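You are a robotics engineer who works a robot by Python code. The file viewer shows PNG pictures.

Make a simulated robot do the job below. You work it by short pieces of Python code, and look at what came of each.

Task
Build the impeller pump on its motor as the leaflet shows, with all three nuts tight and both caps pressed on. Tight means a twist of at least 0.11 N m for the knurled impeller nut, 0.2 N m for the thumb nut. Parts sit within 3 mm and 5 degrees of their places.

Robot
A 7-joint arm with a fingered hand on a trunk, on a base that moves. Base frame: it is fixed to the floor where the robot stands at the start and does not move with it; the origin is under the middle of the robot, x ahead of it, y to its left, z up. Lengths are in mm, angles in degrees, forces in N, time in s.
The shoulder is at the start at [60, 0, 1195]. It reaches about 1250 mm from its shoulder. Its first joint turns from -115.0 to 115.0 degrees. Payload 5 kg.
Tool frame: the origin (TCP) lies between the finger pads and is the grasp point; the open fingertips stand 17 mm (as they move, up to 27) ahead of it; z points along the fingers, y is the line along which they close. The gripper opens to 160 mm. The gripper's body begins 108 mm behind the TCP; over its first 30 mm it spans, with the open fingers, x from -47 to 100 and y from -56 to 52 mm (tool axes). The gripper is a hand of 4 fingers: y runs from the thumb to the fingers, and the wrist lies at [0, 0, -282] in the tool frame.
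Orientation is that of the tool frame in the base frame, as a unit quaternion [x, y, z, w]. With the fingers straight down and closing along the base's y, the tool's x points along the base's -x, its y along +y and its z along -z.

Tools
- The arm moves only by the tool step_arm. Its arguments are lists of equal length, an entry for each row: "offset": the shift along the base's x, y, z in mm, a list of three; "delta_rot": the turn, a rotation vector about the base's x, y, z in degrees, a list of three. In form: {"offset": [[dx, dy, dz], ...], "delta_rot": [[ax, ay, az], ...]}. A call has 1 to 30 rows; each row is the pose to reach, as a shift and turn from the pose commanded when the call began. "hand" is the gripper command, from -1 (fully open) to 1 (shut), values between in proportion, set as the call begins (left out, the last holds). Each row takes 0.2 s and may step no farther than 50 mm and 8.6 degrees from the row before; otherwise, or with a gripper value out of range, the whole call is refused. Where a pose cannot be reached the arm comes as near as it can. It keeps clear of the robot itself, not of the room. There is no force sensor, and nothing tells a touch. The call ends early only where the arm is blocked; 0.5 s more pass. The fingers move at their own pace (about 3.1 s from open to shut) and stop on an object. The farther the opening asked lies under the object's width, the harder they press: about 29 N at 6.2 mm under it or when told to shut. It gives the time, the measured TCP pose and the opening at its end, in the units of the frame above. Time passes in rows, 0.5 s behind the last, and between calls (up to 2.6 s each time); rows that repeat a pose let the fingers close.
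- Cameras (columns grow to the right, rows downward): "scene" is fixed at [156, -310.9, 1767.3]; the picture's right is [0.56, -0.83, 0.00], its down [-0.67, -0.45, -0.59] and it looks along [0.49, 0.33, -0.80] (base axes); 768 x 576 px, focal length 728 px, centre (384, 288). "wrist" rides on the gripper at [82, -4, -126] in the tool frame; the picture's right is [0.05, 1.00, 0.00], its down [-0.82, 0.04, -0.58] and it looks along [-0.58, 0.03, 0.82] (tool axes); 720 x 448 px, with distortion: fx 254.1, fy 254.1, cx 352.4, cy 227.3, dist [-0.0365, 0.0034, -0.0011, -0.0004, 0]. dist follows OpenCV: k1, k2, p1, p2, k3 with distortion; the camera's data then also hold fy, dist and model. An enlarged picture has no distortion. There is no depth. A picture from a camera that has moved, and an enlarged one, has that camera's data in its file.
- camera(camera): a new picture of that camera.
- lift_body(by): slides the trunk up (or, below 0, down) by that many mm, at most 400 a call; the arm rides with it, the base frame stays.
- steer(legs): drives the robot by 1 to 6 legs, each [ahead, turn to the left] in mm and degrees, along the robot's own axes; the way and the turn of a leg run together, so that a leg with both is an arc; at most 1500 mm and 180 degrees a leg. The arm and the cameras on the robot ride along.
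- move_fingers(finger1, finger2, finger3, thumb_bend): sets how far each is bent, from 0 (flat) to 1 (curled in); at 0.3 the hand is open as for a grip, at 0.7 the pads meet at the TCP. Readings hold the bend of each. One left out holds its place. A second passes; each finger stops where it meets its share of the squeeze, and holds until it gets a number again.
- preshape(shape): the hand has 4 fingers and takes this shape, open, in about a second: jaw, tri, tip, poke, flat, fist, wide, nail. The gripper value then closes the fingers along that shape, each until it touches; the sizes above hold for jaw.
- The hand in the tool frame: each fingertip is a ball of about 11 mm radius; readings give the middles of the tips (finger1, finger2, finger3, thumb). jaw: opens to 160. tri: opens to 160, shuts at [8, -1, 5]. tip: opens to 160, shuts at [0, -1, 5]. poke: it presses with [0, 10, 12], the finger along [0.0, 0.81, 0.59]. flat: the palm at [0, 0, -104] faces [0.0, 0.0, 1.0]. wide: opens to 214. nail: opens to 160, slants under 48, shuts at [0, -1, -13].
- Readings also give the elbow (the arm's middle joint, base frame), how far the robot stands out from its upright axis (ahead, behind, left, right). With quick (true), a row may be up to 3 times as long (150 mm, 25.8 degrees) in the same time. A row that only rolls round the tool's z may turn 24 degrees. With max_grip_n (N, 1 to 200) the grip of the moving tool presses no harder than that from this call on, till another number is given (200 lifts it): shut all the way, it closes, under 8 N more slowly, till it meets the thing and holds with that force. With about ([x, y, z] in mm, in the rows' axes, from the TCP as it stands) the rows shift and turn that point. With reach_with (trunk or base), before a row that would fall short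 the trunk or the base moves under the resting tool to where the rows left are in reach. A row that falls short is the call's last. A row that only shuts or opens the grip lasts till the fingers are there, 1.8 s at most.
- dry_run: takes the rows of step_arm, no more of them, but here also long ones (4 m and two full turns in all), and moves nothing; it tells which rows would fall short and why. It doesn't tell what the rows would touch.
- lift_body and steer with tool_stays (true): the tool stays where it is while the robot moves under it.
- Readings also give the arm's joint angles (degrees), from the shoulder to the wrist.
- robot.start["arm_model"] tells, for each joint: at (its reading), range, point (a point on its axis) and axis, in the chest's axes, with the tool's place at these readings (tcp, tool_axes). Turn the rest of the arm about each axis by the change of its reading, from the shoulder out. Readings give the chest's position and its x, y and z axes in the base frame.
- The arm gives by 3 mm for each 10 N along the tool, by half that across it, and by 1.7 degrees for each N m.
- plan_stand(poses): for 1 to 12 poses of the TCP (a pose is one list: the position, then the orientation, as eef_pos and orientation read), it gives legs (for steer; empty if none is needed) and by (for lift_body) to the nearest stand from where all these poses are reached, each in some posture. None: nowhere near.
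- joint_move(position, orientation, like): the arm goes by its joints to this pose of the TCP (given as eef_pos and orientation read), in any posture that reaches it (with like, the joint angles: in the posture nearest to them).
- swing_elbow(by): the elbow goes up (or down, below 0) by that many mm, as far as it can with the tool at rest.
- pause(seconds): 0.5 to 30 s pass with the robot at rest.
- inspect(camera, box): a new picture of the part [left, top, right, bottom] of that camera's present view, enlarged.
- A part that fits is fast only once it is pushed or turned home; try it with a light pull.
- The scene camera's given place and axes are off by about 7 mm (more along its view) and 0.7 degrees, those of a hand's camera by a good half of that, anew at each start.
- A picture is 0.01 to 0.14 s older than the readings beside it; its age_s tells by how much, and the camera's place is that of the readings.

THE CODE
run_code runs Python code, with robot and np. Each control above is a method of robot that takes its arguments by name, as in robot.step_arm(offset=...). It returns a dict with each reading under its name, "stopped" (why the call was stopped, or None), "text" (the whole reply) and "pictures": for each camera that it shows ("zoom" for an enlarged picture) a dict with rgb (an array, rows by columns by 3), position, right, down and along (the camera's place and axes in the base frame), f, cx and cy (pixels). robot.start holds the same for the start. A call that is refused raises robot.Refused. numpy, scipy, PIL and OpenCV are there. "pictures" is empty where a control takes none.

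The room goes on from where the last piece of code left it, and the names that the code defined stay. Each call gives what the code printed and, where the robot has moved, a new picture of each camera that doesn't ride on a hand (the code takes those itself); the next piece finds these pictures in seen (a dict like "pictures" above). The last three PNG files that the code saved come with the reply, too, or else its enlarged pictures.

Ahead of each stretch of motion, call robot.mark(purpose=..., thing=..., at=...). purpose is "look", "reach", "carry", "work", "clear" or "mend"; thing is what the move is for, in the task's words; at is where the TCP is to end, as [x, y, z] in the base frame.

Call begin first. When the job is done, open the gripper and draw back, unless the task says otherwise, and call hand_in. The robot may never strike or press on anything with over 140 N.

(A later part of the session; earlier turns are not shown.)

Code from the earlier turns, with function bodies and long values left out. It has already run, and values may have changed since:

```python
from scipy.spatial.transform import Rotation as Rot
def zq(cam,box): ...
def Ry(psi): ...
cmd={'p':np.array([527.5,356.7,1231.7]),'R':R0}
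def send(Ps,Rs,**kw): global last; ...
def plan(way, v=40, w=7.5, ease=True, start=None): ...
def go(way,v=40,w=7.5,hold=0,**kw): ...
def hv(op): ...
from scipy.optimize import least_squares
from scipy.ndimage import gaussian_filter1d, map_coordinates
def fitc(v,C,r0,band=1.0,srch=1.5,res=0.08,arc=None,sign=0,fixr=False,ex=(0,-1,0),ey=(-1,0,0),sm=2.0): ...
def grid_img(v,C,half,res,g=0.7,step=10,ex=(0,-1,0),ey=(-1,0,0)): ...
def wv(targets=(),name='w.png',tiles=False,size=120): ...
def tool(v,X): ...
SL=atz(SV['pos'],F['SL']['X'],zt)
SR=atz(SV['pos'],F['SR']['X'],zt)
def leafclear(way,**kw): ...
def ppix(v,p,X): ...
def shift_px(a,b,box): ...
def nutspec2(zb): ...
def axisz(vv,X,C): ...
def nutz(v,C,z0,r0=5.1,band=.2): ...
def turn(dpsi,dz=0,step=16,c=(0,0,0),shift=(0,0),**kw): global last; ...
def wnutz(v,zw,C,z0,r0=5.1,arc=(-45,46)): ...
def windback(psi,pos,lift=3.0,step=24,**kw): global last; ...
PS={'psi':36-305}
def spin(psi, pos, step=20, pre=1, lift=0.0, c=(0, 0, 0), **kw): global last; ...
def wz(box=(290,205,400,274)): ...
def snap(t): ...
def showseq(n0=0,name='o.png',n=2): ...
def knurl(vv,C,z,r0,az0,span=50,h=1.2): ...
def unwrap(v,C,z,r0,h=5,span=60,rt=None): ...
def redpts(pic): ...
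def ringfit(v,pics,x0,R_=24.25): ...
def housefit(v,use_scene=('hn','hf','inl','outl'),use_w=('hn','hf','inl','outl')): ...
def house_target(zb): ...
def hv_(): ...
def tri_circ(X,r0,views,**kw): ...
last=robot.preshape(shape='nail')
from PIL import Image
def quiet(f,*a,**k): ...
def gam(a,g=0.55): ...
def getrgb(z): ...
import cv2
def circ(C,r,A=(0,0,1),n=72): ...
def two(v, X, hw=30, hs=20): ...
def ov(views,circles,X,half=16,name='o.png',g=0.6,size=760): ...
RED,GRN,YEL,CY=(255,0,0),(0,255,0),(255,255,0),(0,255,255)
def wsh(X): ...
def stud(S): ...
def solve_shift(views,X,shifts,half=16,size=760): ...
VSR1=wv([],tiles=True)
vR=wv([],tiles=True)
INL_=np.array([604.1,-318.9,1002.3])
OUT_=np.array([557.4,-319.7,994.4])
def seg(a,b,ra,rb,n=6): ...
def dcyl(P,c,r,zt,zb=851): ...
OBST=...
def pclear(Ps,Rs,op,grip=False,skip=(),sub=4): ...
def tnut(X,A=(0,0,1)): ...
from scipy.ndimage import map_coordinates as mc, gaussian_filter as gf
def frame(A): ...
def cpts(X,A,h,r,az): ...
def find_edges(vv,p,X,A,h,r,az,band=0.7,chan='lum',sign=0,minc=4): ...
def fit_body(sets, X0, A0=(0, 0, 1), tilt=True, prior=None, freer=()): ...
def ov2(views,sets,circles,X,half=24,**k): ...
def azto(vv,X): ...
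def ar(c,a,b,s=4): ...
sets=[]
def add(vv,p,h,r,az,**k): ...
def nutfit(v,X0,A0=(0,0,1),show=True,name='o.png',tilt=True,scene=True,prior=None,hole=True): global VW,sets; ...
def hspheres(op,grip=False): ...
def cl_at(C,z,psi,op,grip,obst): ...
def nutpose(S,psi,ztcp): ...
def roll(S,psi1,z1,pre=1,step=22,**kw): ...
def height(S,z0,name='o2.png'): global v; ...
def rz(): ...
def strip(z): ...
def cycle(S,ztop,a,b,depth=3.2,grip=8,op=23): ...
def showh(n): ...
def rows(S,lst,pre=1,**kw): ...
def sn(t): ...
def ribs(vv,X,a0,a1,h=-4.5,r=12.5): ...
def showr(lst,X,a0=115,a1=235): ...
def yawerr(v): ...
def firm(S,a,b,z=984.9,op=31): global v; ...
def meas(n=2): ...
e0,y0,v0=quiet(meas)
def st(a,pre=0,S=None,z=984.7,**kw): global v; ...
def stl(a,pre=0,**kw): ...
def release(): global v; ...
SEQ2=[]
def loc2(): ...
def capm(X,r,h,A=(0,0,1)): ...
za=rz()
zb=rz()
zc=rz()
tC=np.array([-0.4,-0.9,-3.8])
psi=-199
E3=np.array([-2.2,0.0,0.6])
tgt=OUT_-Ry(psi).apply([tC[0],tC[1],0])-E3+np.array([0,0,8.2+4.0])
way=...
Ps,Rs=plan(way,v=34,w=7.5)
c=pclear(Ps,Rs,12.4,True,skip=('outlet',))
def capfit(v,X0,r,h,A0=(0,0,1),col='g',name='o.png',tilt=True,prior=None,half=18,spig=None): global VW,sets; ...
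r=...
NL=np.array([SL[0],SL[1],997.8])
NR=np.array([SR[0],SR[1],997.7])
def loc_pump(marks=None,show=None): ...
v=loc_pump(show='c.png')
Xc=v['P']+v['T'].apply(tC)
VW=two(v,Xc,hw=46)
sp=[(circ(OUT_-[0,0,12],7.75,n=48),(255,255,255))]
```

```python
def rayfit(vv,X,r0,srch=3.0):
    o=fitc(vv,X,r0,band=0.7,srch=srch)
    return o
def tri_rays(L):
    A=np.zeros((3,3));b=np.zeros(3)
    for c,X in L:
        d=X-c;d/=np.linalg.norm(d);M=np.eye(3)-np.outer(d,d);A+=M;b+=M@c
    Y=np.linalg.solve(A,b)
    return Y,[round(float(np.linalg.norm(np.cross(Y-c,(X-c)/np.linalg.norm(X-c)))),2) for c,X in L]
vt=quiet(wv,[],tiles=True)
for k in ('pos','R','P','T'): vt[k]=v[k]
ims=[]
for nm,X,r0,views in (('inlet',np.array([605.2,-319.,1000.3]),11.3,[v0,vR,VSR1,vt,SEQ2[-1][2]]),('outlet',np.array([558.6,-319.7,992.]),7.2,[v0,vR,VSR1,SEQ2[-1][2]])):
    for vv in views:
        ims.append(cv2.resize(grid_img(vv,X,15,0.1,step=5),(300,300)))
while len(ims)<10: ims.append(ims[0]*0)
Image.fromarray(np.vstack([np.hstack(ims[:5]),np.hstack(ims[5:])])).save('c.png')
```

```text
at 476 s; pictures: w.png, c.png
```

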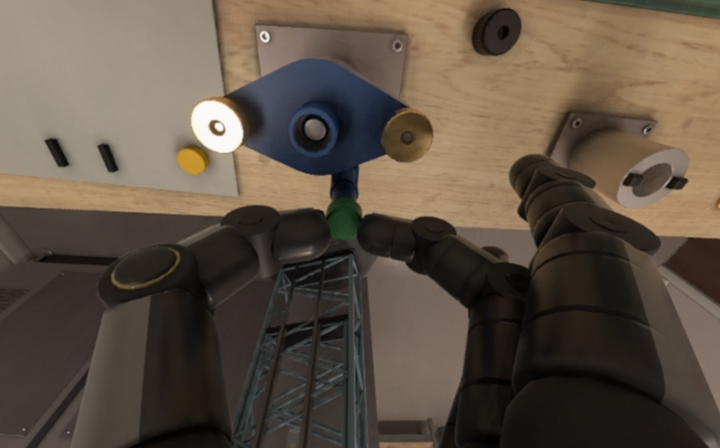

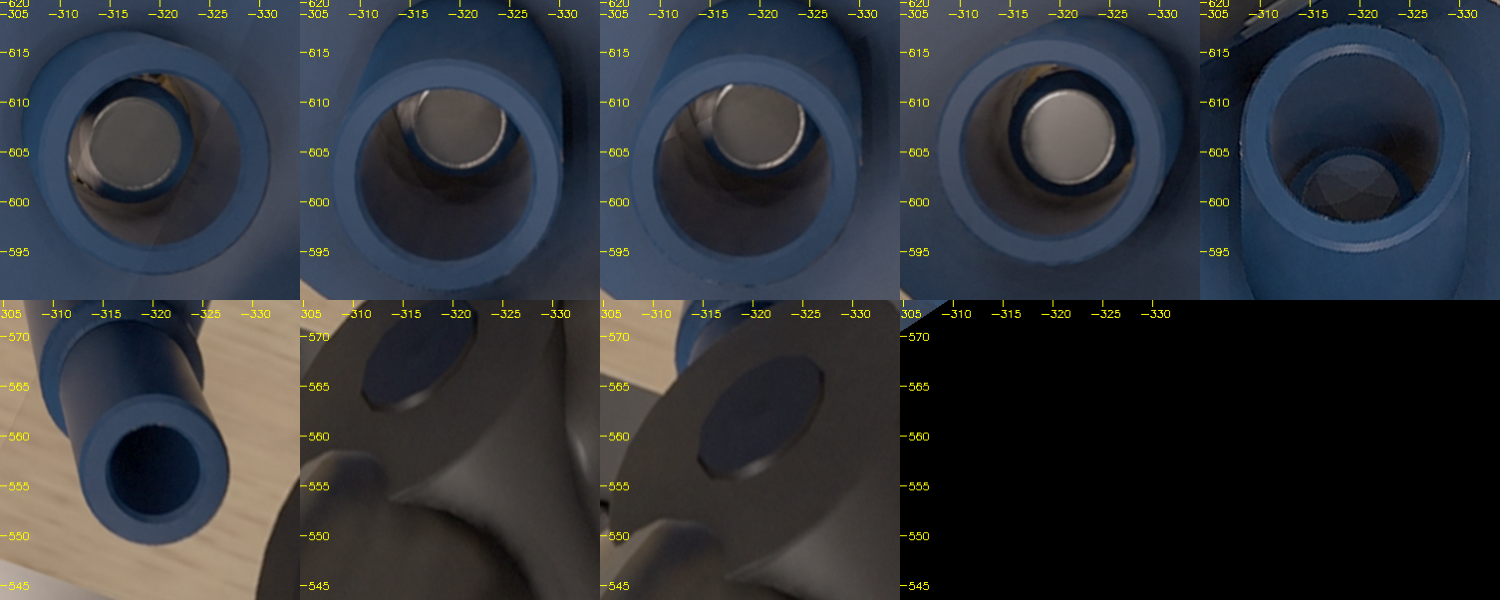

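```python
def find_ridge(vv,p,X,A,h,r,az,band=0.7,sign=1,minc=3):
    g=gf(p['rgb'].astype(float).mean(2) if sign<0 else p['rgb'].astype(float)[...,[0,2]].mean(2),0.7)
    s=np.linspace(-band,band,41); out=[]
    for a in az:
        P=np.vstack([cpts(X,A,h+d*1.5,r,np.array([a])) for d in s]); q=ppix(vv,p,P)
        val=mc(g,[q[:,1],q[:,0]],order=1,mode='nearest')*sign
        d=gaussian_filter1d(val,1.0)-gaussian_filter1d(val,5,mode='nearest')
        j=d[2:-2].argmax()+2
        if d[j]<minc*0.3 or j in(2,38): continue
        o=0.5*(d[j-1]-d[j+1])/(d[j-1]-2*d[j]+d[j+1])
        out.append((a,q[j]+o*(q[j+1]-q[j-1])/2))
    return out
def visf(v,vv,X,A,hh,rr,az):
    S=hspheres(max(last['opening'],10),True)[:36]; C=v['P']+v['T'].apply(S[:,:3])
    P=cpts(X,A,hh,rr,az); ok=np.ones(len(az),bool)
    d=vv['pos']-P; d/=np.linalg.norm(d,axis=1)[:,None]
    for c,r_ in zip(C,S[:,3]):
        t=((c-P)*d).sum(1); ok&=np.linalg.norm(c-P-np.maximum(t,0)[:,None]*d,axis=1)>r_+0.8
    return az[ok]
def capfit(v,X0,r,h,A0=(0,0,1),hs=4.9,name='o.png',tilt=True,prior=None,half=18,extra=(),fresh=True,b0=1.2,bottom=True):
    global sets,VW
    if fresh: VW=two(v,X0,hw=int(r*2.4+22))
    X=np.array(X0,float);A=np.array(A0,float)
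    for it in range(3):
        sets=[]; b=(b0,0.6,0.4)[it]
        for vv,p in VW:
            a=azto(vv,X)
            sets.append((vv,p,-hs,r,find_ridge(vv,p,X,A,-hs,r,visf(v,vv,X,A,-hs,r,ar(a,-68,68)),band=b)))
            if it>0:
                sets.append((vv,p,-0.8,r-0.25,find_edges(vv,p,X,A,-0.8,r-0.25,visf(v,vv,X,A,-0.8,r,ar(a+180,-60,60)),band=b,sign=0)))
                if bottom: sets.append((vv,p,-h,r,find_edges(vv,p,X,A,-h,r,visf(v,vv,X,A,-h,r,ar(a,-60,60)),band=b,chan='col' if r>12 else 'lum')))
        X,A,dr,sd,m=fit_body(sets,X,A/A[2],tilt=tilt and it>0,prior=prior)
    ov2(VW,sets,capm(X,r,h,A)+list(extra),X-[0,0,8],half=half,name=name)
    print('cap',X.round(2),'tilt',np.degrees(A[:2]).round(1),'sd',sd,'dr',dr,'res',round(m,3),[len(s[4]) for s in sets],'tool',tool(v,X).round(2))
    return X,A
def footfit(X0,r,span=70):
    X=np.array(X0,float)
    for b in (1.0,0.5):
        ss=[(vv,p,0,r,find_ridge(vv,p,X,(0,0,1),0,r,ar(azto(vv,X),-span,span),band=b,sign=-1)) for vv,p in VW]
        X,A,dr,sd,m=fit_body(ss,X,tilt=False)
    print('foot',X.round(2),dr,sd,round(m,3),[len(s[4]) for s in ss]); return X,ss
F,ss=footfit([558.8,-319.7,979.7],7.5)
X0=Xc+solve_shift(VW,Xc,[(5,-3),(14,-14)],half=22)[0]
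X1,A1=capfit(v,X0,10.2,12,fresh=False,half=22,extra=[(circ(F,7.5,n=48),(255,255,255))])
print('bottom-outlet',X1-12*A1-np.r_[F[:2],994.4])
```

```text
foot [ 558.65 -320.1   979.07] [0.   0.03] [2.22 0.04 4.3  0.2  0.2 ] 0.032 [0, 26]
cap [ 558.45 -320.42 1011.33] tilt [-0.8  1.2] sd [0.07 0.03 0.12 0.01 0.01] dr [-0.04  0.16 -0.07  0.08  0.24  0.23] res 0.028 [29, 14, 26, 22, 19, 8] tool [ 0.28 -0.73 -4.54]
bottom-outlet [-0.03 -0.56  4.93]
at 476 s; pictures: o.png
```

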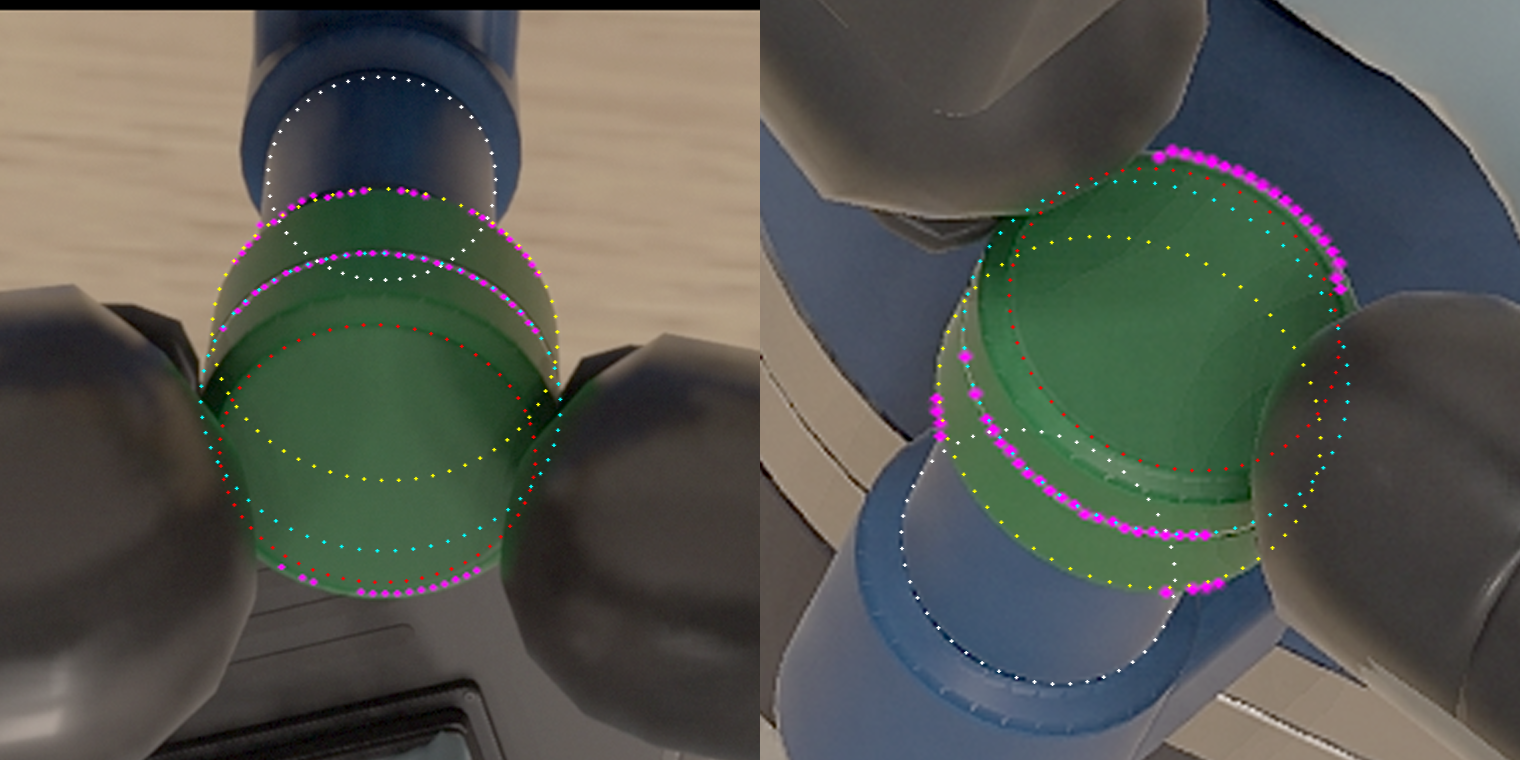

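```python
OUT_=np.array([558.9,-320.0,994.2]); INL_=np.array([605.5,-319.3,1002.3])
OBST['inlet']=(INL_,11.75,1002.3); OBST['outlet']=(OUT_,7.75,994.4)
tC=tool(v,X1); aC=v['T'].inv().apply(A1)
B=X1-12*A1
r=go([(cmd['p']+np.array([OUT_[0]-B[0],OUT_[1]-B[1],OUT_[2]+1.5-B[2]]),None)],v=2)
MK=[(NL,3.85,0.8),(NR,3.85,0.8),(INL_,8.9,0.9)]
v=loc_pump(MK)
FT=np.r_[OUT_[:2],978.7]
X1,A1=capfit(v,v['P']+v['T'].apply(tC),10.2,12,v['T'].apply(aC),half=22,extra=[(circ(FT,7.5,n=48),(255,255,255))])
print('bottom-outlet',X1-12*A1-OUT_)
zr=rz()
```

```text
t 476.6 stop None pos [560.6, -321.0, 1003.1] err [ 0.64 -0.99  0.73] rerr [0.   0.   0.24] open 12.0 q [3.2, 32.9, -37.2, 113.2, 28.6, 43.2, 51.4]
   tips [[29.9, 95.5, 3.6], [-0.2, 16.5, -11.9], [-29.8, 93.5, 4.4], [-0.3, -20.1, -13.2]]
d [-0.64  0.36  0.07  0.07 -0.01 -0.02] tcp [ 559.32 -320.64 1002.75] err [-0.64 -0.62  0.39] [26, 21, 26]
cap [ 559.64 -319.94 1007.08] tilt [0.4 0.8] sd [0.05 0.03 0.09 0.01 0.01] dr [ 0.03  0.08  0.12 -0.    0.01  0.07] res 0.034 [29, 16, 14, 25, 17, 9] tool [ 0.08 -0.76 -4.32]
bottom-outlet [ 0.65 -0.1   0.88]
at 477 s; pictures: scene, w.png, o.png
```

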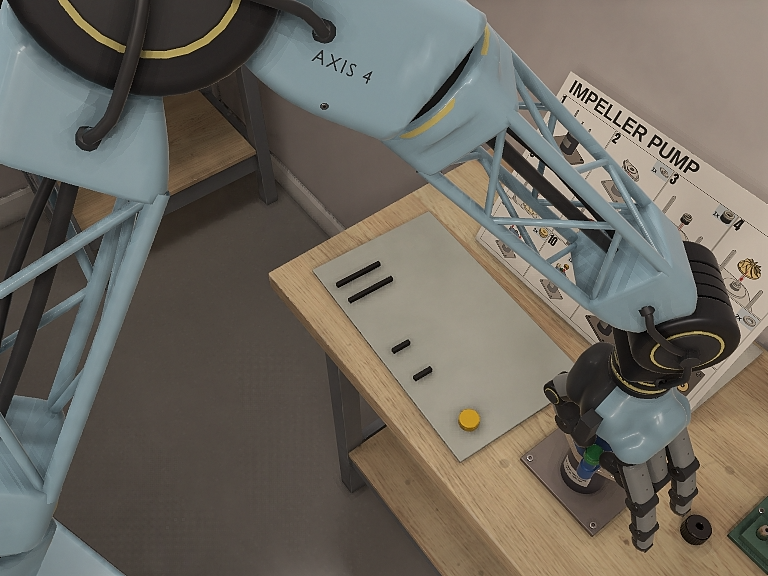

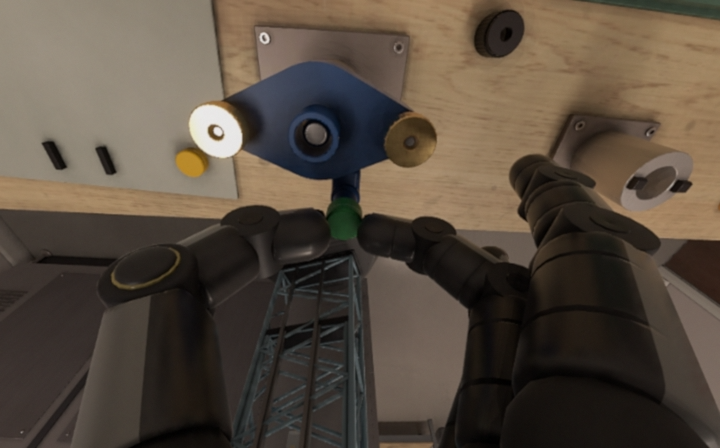

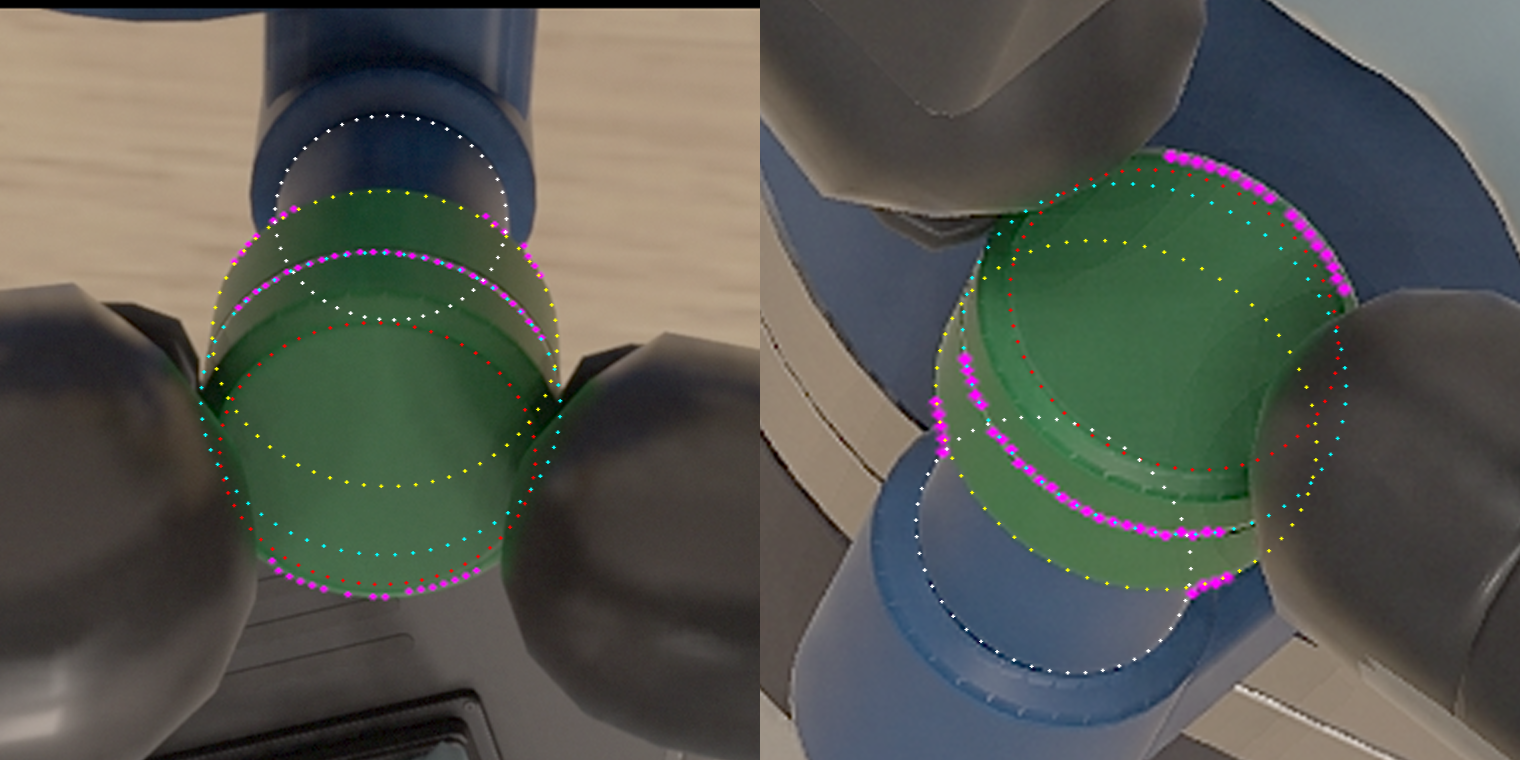

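```python
tC=tool(v,X1); aC=v['T'].inv().apply(A1)
p0=cmd['p'].copy()
r=send([p0+[-0.7,0.1,d] for d in (-0.4,-1.6,-2.9,-4.2)],[cmd['R']]*4)
v=loc_pump(MK)
X1,A1=capfit(v,v['P']+v['T'].apply(tC),10.2,12,v['T'].apply(aC),half=22,extra=[(circ(FT,7.5,n=48),(255,255,255))])
print('bottom-outlet',X1-12*A1-OUT_)
```

```text
t 477.8 stop None pos [559.0, -319.7, 999.8] err [-0.26  0.21  1.63] rerr [0.   0.   0.24] open 12.0 q [3.4, 33.2, -36.9, 113.4, 28.9, 42.8, 51.2]
   tips [[29.9, 95.5, 3.6], [-0.2, 16.5, -11.9], [-29.8, 93.5, 4.4], [-0.3, -20.1, -13.2]]
d [-0.91  1.51 -1.09  0.17 -0.02  0.06] tcp [ 558.61 -320.27  998.53] err [-0.65 -0.36  0.37] [26, 21, 26]
cap [ 559.01 -319.48 1003.4 ] tilt [1.  2.6] sd [0.06 0.03 0.1  0.01 0.01] dr [0.05 0.12 0.12 0.02 0.03 0.09] res 0.044 [30, 17, 14, 22, 15, 8] tool [ 0.12 -0.88 -4.87]
bottom-outlet [-0.11 -0.01 -2.78]
at 478 s; pictures: scene, w.png, o.png
```

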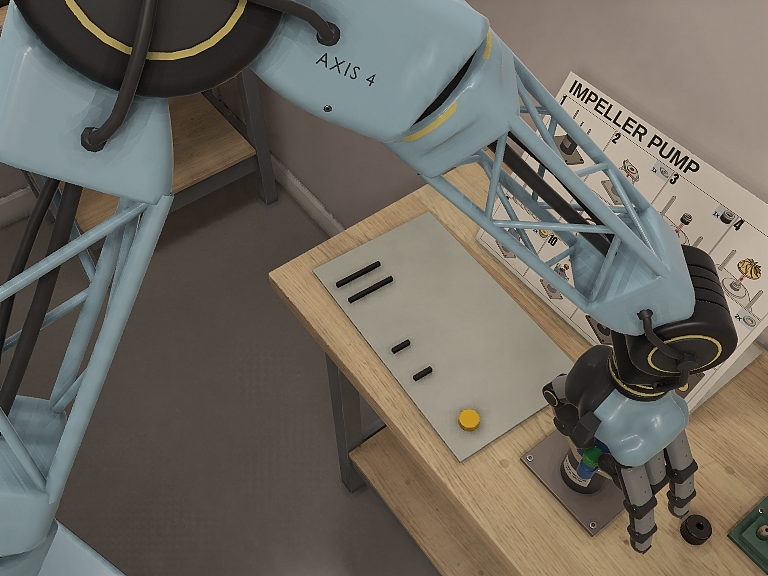

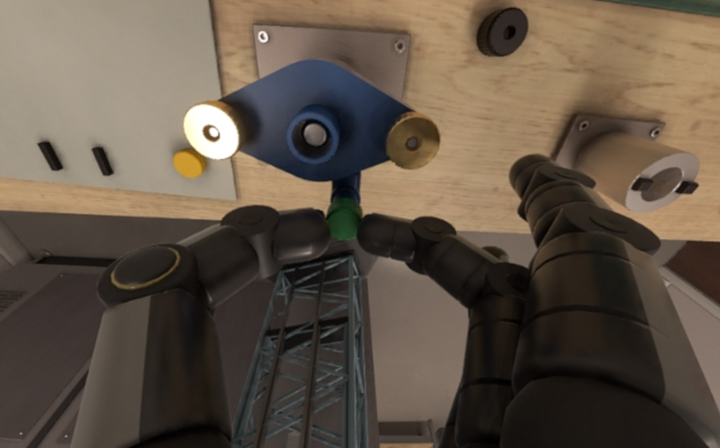

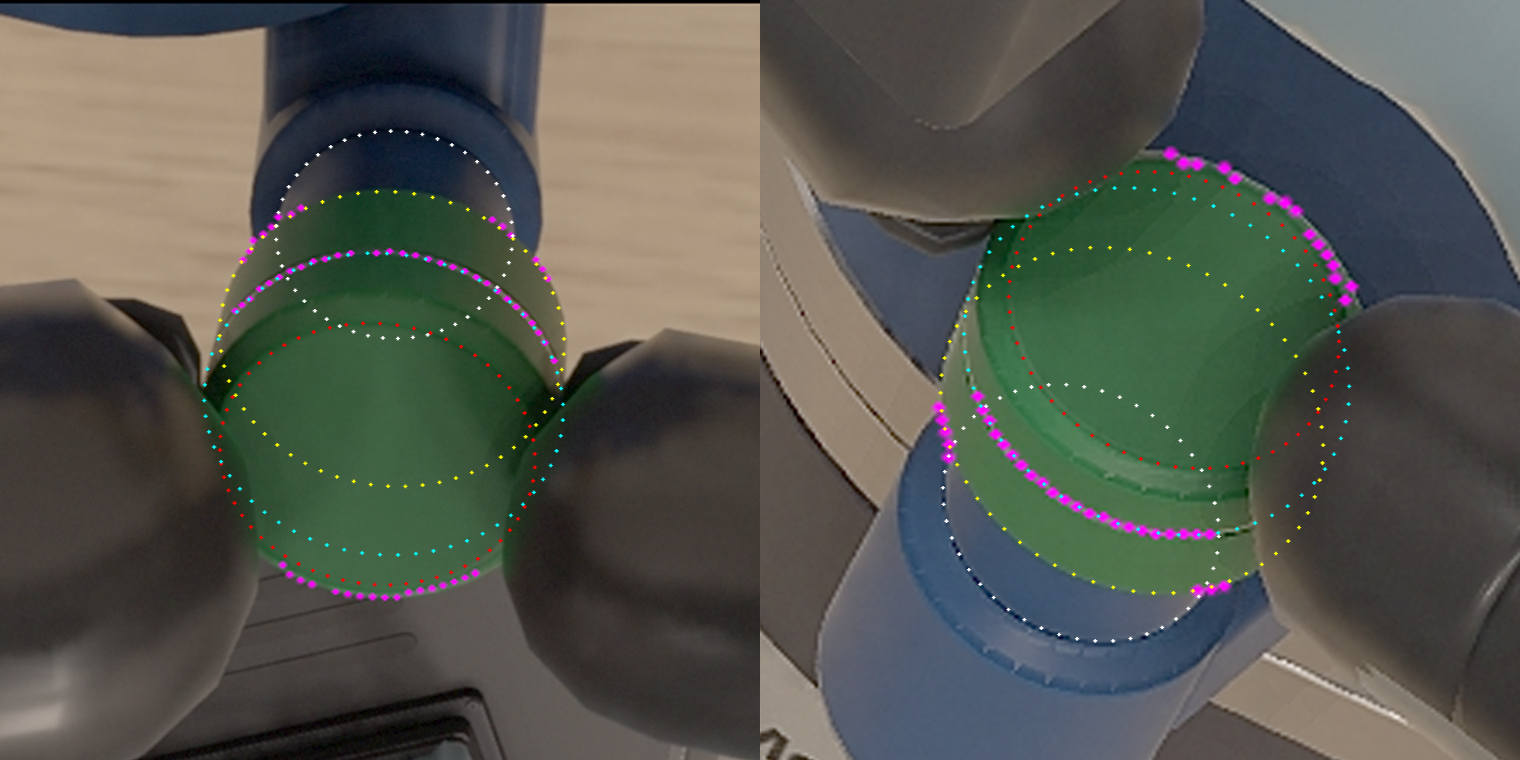

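```python
p0=cmd['p'].copy()
r=send([p0+[0,0,d] for d in (-1.3,-2.6)],[cmd['R']]*2)
v=loc_pump(MK)
X1,A1=capfit(v,v['P']+v['T'].apply(tC),10.2,12,half=22,extra=[(circ(FT,7.5,n=48),(255,255,255))])
print('bottom-outlet',X1-12*A1-OUT_)
```

```text
t 478.5 stop None pos [561.0, -320.9, 995.4] err [ 1.74 -0.99 -0.17] rerr [0.   0.   0.24] open 11.9 q [3.5, 33.3, -36.7, 113.6, 29.1, 42.5, 51.0]
   tips [[29.9, 95.5, 3.6], [-0.5, 16.5, -11.2], [-29.8, 93.5, 4.4], [-0.1, -18.9, -14.3]]
d [ 0.52  1.32 -0.17  0.19 -0.02  0.09] tcp [ 558.51 -319.85  996.34] err [-0.75  0.06  0.77] [26, 17, 26]
cap [ 558.8  -319.46 1001.25] tilt [1.  1.3] sd [0.06 0.03 0.09 0.01 0.01] dr [0.02 0.02 0.23 0.05 0.04 0.06] res 0.038 [29, 18, 14, 23, 11, 9] tool [ 0.15 -0.47 -4.91]
bottom-outlet [-0.32  0.26 -4.95]
at 479 s; pictures: scene, w.png, o.png
```

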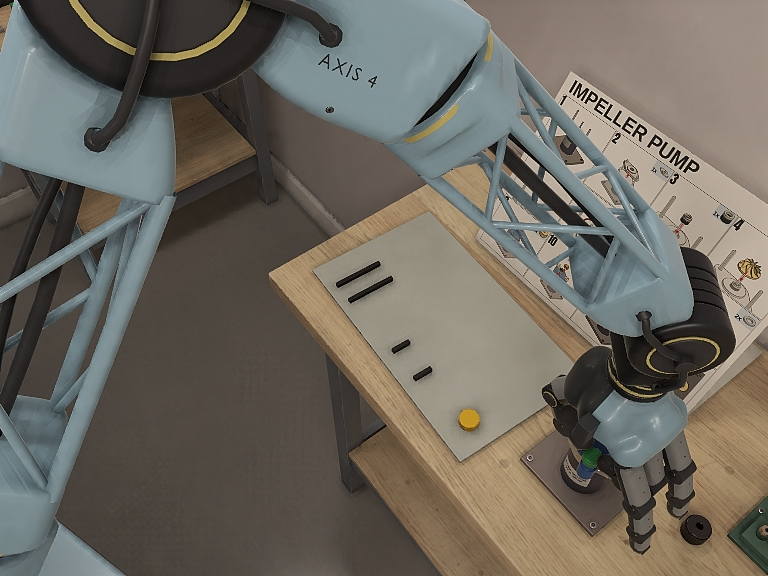

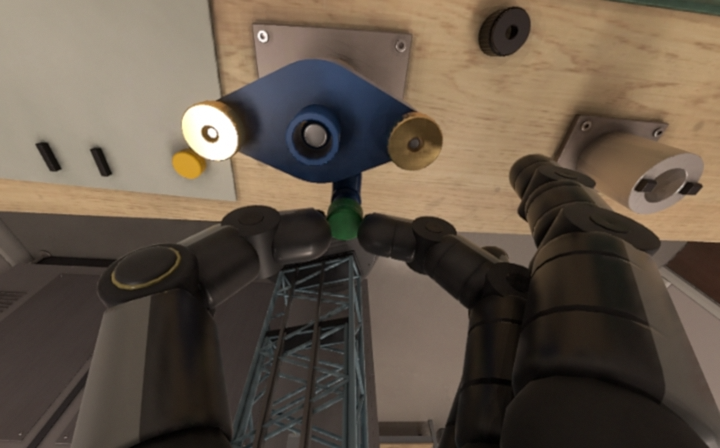

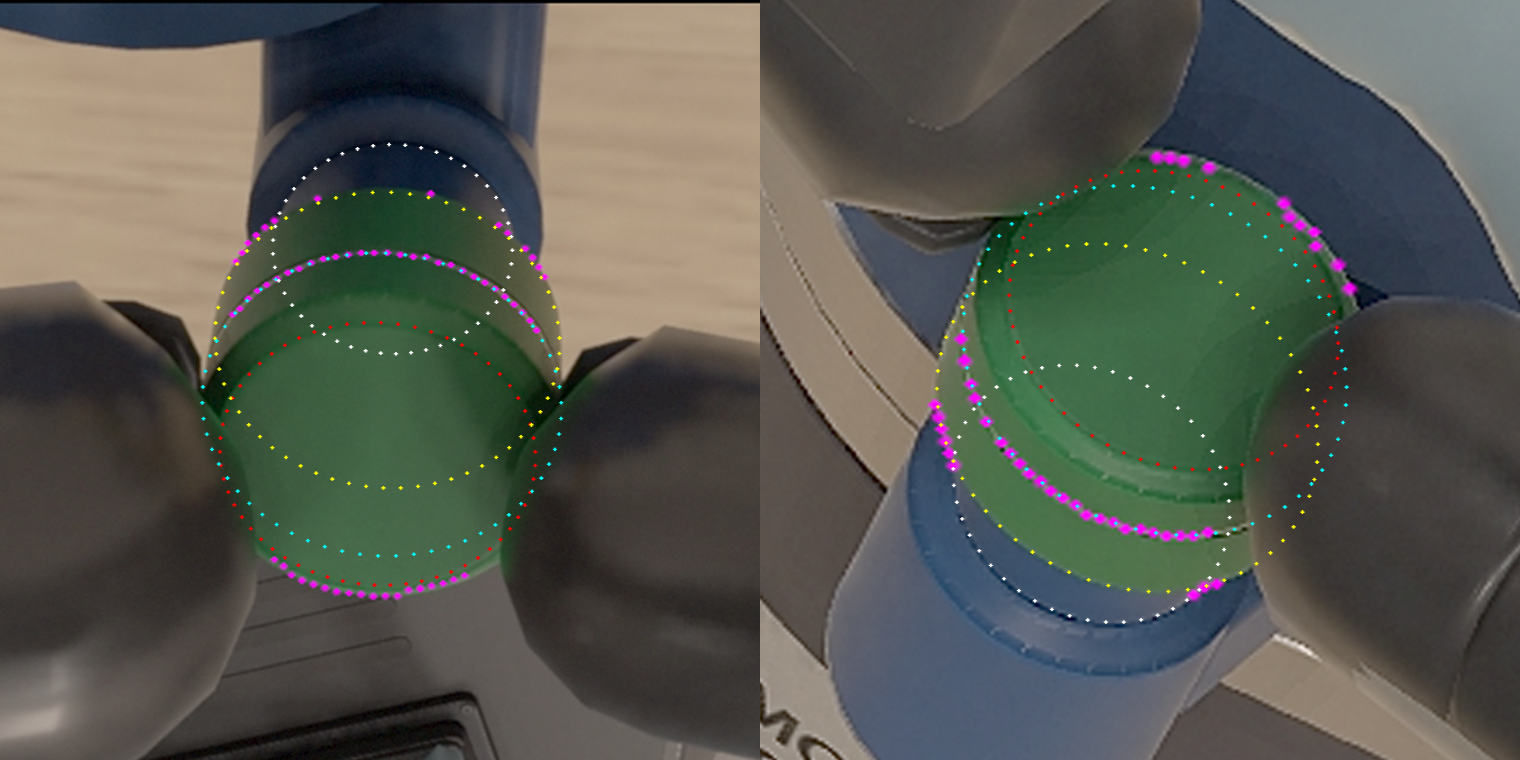

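```python
robot.mark(purpose='work',thing='green cap',at=[559,-320,998])
p0=cmd['p'].copy()
ES=np.array([-0.8,0.0,0.5])
PC=np.r_[OUT_[:2],0]-Ry(psi).apply([0,-0.5,0])-ES*[1,1,0]
r=send([p0,PC+[0,0,1000],PC+[0,0,1005]],[cmd['R']]*3,hand=hv(19),max_grip_n=20)
v=loc_pump(MK)
X1,A1=capfit(v,np.r_[OUT_[:2],1000.5],10.2,12,half=22,b0=1.6,extra=[(circ(FT,7.5,n=48),(255,255,255))])
```

```text
t 480.5 stop None pos [559.8, -322.0, 1005.3] err [ 0.26 -1.53  0.3 ] rerr [0.   0.   0.24] open 18.6 q [3.2, 32.7, -37.3, 113.2, 28.4, 43.4, 51.5]
   tips [[30.2, 125.4, -15.4], [-0.4, 19.6, -10.7], [-29.8, 121.9, -12.6], [0.0, -22.1, -13.6]]
d [-0.96  0.78 -1.34  0.16 -0.02  0.09] tcp [ 558.82 -320.81 1004.89] err [-0.72 -0.33 -0.11] [26, 22, 26]
cap [ 558.9  -319.68 1000.92] tilt [-0.2 -0.3] sd [0.05 0.03 0.1  0.01 0.01] dr [0.   0.17 0.06 0.03 0.28 0.16] res 0.043 [28, 23, 11, 28, 18, 10] tool [-0.28 -1.09  3.96]
at 480 s; pictures: scene, w.png, o.png
```

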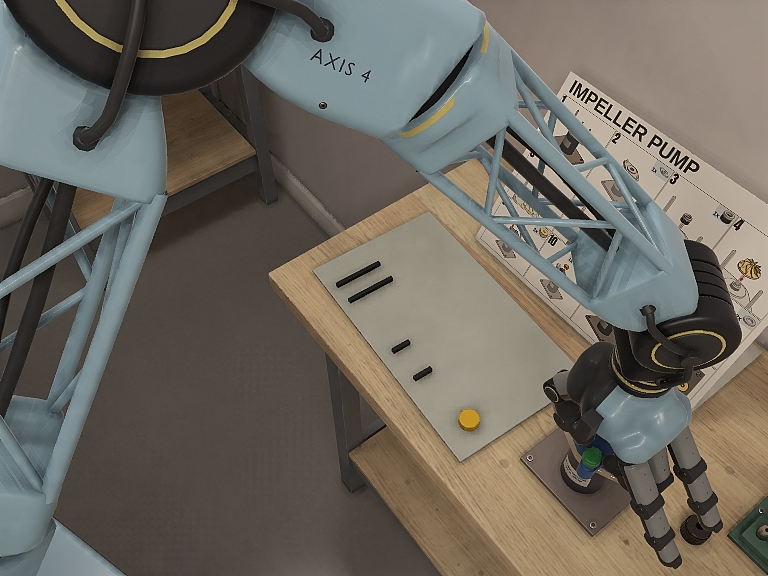

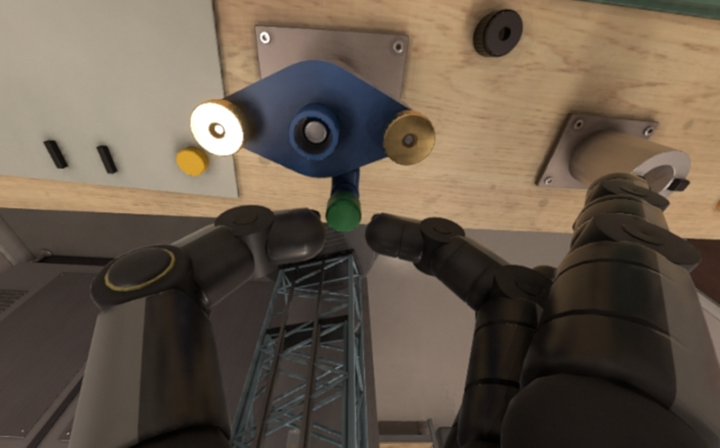

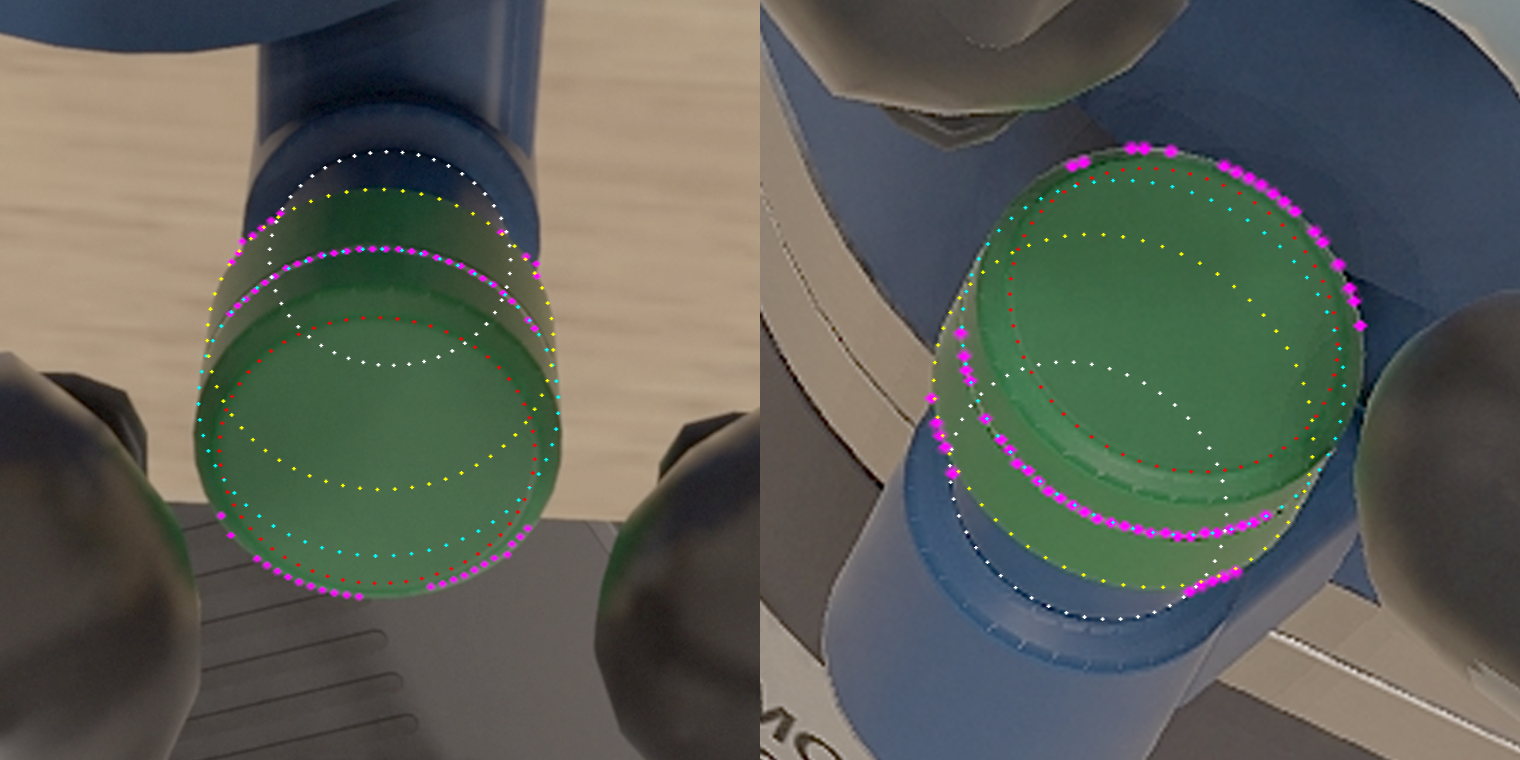

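```python
def caph(z0,r=10.2,h=12,C=None,**k):
    global v
    C=OUT_ if C is None else C
    v=loc_pump(MK)
    X,A=capfit(v,np.r_[C[:2],z0],r,h,half=22 if r<12 else 26,tilt=False,prior=[0.15,0.15,5],b0=2.0,**k)
    print('force ~',round((v['P'][2]-cmd['p'][2]-0.4)/0.3,1),'N; nail over top',round(v['P'][2]-X[2],2))
    return X
r=send([PC+[0,0,z] for z in (1005,1003,1001,999,997,995,993.5)],[cmd['R']]*7,hand=1,max_grip_n=20)
X1=caph(998.5,extra=[(circ(FT,7.5,n=48),(255,255,255))])
```

```text
t 483.2 stop None pos [560.8, -321.1, 998.2] err [ 1.26 -0.63  4.7 ] rerr [-0.02 -0.11  0.24] open 0.3 q [3.6, 33.3, -36.6, 113.5, 29.1, 42.5, 51.0]
   tips [[29.7, 99.9, 2.9], [-0.3, 5.3, -13.0], [-29.6, 97.0, 2.6], [-0.3, -10.8, -15.2]]
d [-1.33  0.39 -0.76  0.16 -0.01  0.1 ] tcp [ 558.56 -319.8   996.58] err [-0.98  0.67  3.08] [26, 22, 26]
cap [ 558.87 -320.13  999.61] tilt [0. 0.] sd [0.06 0.03 0.12 0.2  0.2 ] dr [ 0.02 -0.    0.1  -0.04  0.    0.06] res 0.03 [28, 0, 11, 22, 0, 11] tool [ 0.4   0.21 -3.04]
force ~ 8.9 N; nail over top -3.04
at 483 s; pictures: scene, w.png, o.png
```

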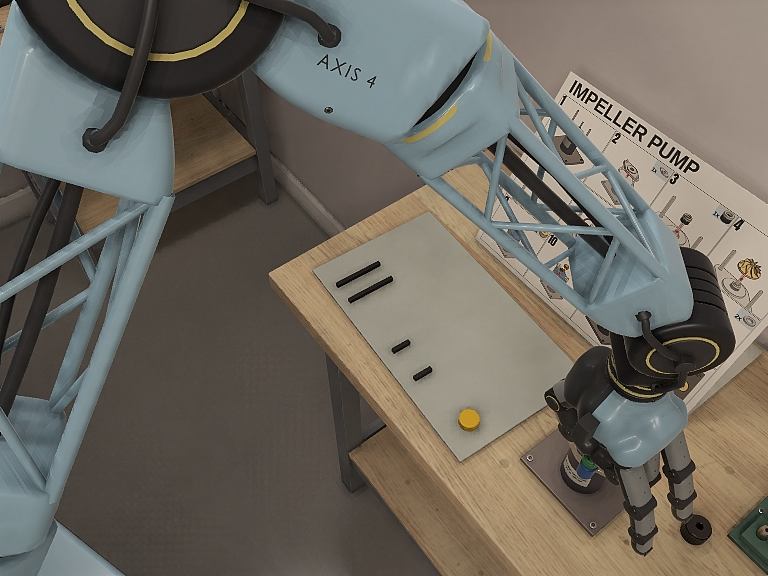

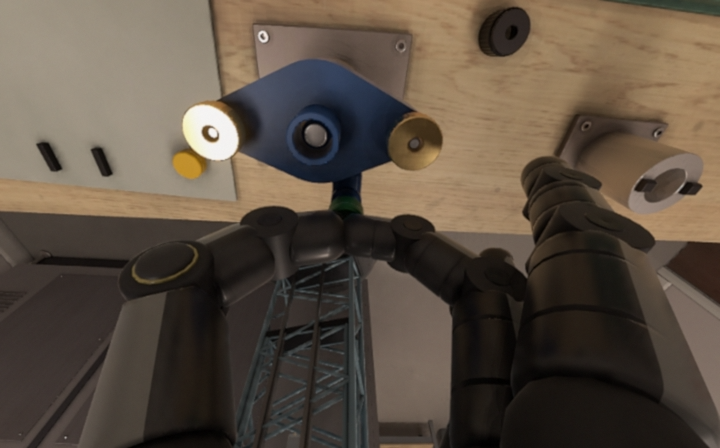

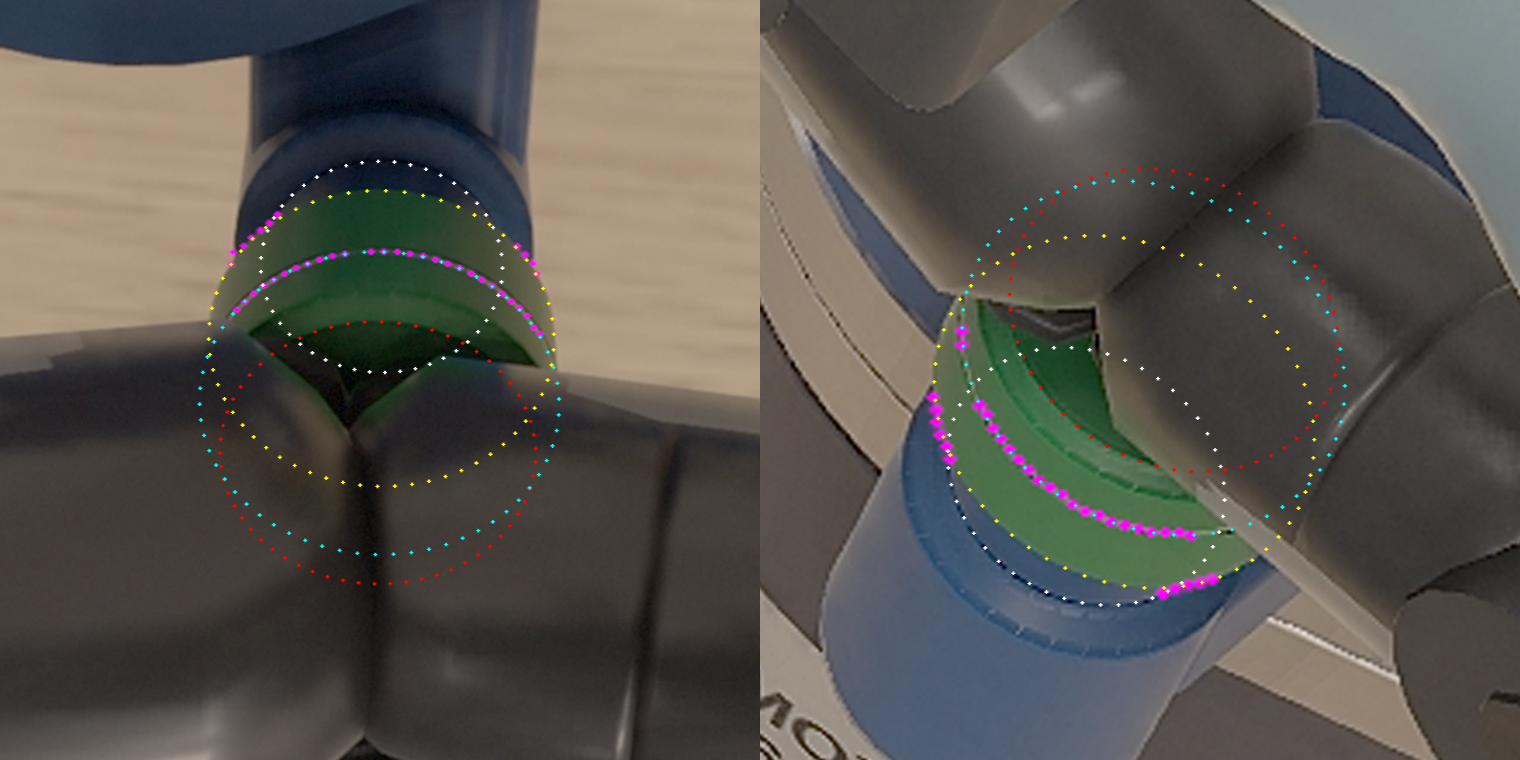

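```python
r=send([PC+[0,0,z] for z in (991.5,989.5,987.5)],[cmd['R']]*3)
X1=caph(999.2,extra=[(circ(FT,7.5,n=48),(255,255,255))])
```

```text
t 484.1 stop None pos [559.7, -319.8, 996.4] err [0.16 0.67 8.9 ] rerr [ 0.08 -0.24  0.24] open 0.3 q [3.8, 33.4, -36.5, 113.5, 29.3, 42.3, 50.9]
   tips [[29.8, 95.3, 4.1], [0.3, 5.6, -13.9], [-29.5, 94.8, 4.0], [-0.3, -10.7, -15.5]]
d [-0.06 -0.04 -1.79  0.23 -0.02  0.06] tcp [ 558.62 -319.63  995.46] err [-0.92  0.84  7.96] [26, 20, 26]
cap [ 558.92 -320.1   999.54] tilt [0. 0.] sd [0.06 0.03 0.12 0.2  0.2 ] dr [ 0.01 -0.    0.07 -0.05  0.    0.07] res 0.021 [29, 0, 12, 20, 0, 9] tool [ 0.45  0.33 -4.07]
force ~ 25.2 N; nail over top -4.07
at 484 s; pictures: scene, w.png, o.png
```

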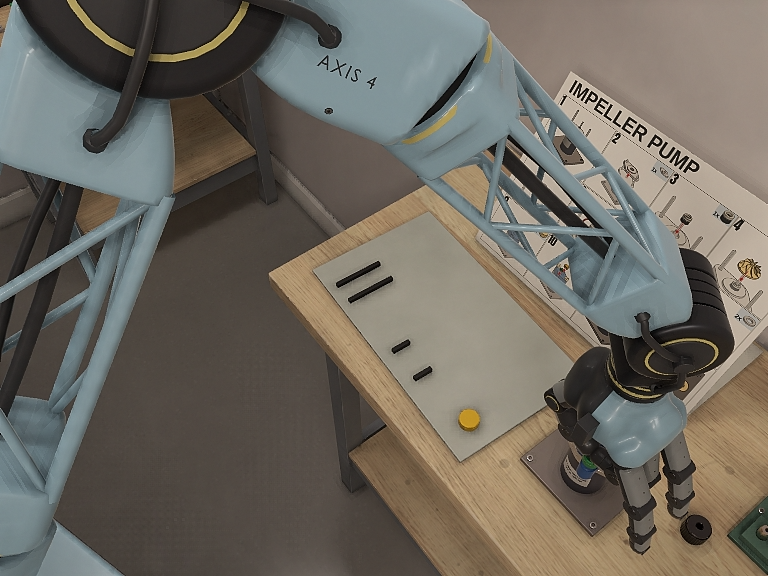

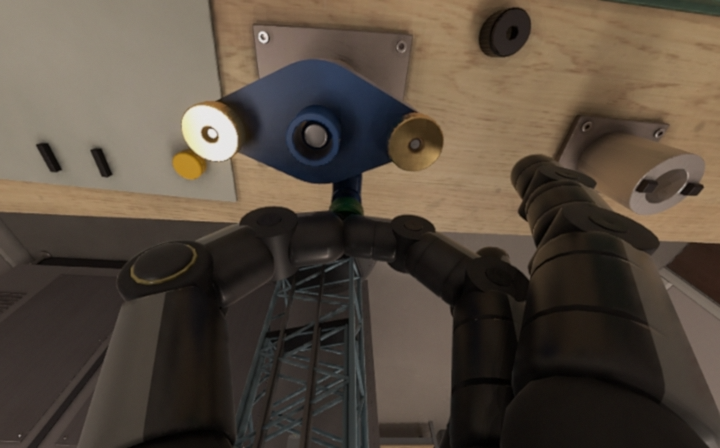

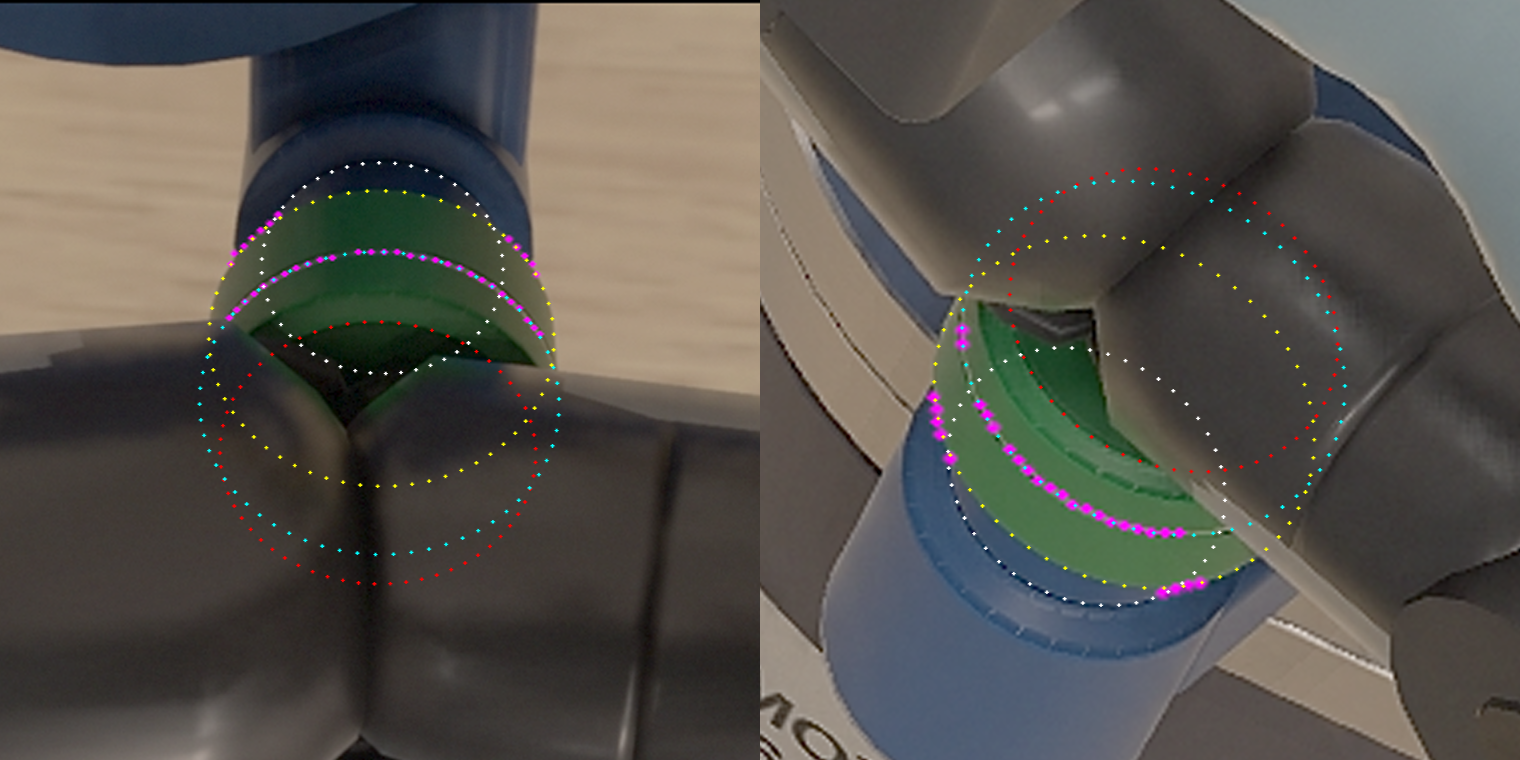

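```python
r=send([PC+[0,0,z] for z in (991,996,1001)],[cmd['R']]*3)
r=send([PC+[0,0,z] for z in (1001.5,998.5,995.3)],[cmd['R']]*3,hand=hv(19),max_grip_n=20)
X1=caph(999.5,extra=[(circ(FT,7.5,n=48),(255,255,255))])
```

```text
t 485.1 stop None pos [559.6, -319.4, 1002.6] err [0.06 1.07 1.6 ] rerr [0.   0.   0.24] open 0.3 q [3.3, 32.9, -37.0, 113.4, 28.6, 43.0, 51.4]
   tips [[29.0, 94.3, 3.3], [0.2, 5.6, -12.9], [-29.5, 94.8, 4.0], [-0.3, -11.4, -14.8]]
t 486.9 stop None pos [559.6, -320.9, 996.8] err [ 0.06 -0.43  1.5 ] rerr [0.   0.   0.24] open 18.4 q [3.6, 33.4, -36.6, 113.5, 29.0, 42.5, 51.1]
   tips [[30.4, 125.3, -14.9], [0.6, 20.7, -12.3], [-30.9, 123.3, -13.9], [0.4, -22.3, -13.5]]
d [-0.35  0.91 -0.69  0.25 -0.02 -0.02] tcp [ 559.01 -319.6   995.36] err [-0.53  0.87  0.06] [26, 23, 26]
cap [ 558.91 -320.04  999.75] tilt [0. 0.] sd [0.04 0.02 0.09 0.2  0.2 ] dr [0.02 0.15 0.09 0.04 0.37 0.11] res 0.025 [31, 24, 13, 27, 24, 12] tool [ 0.04  0.44 -4.39]
force ~ -1.1 N; nail over top -4.39
at 487 s; pictures: scene, w.png, o.png
```

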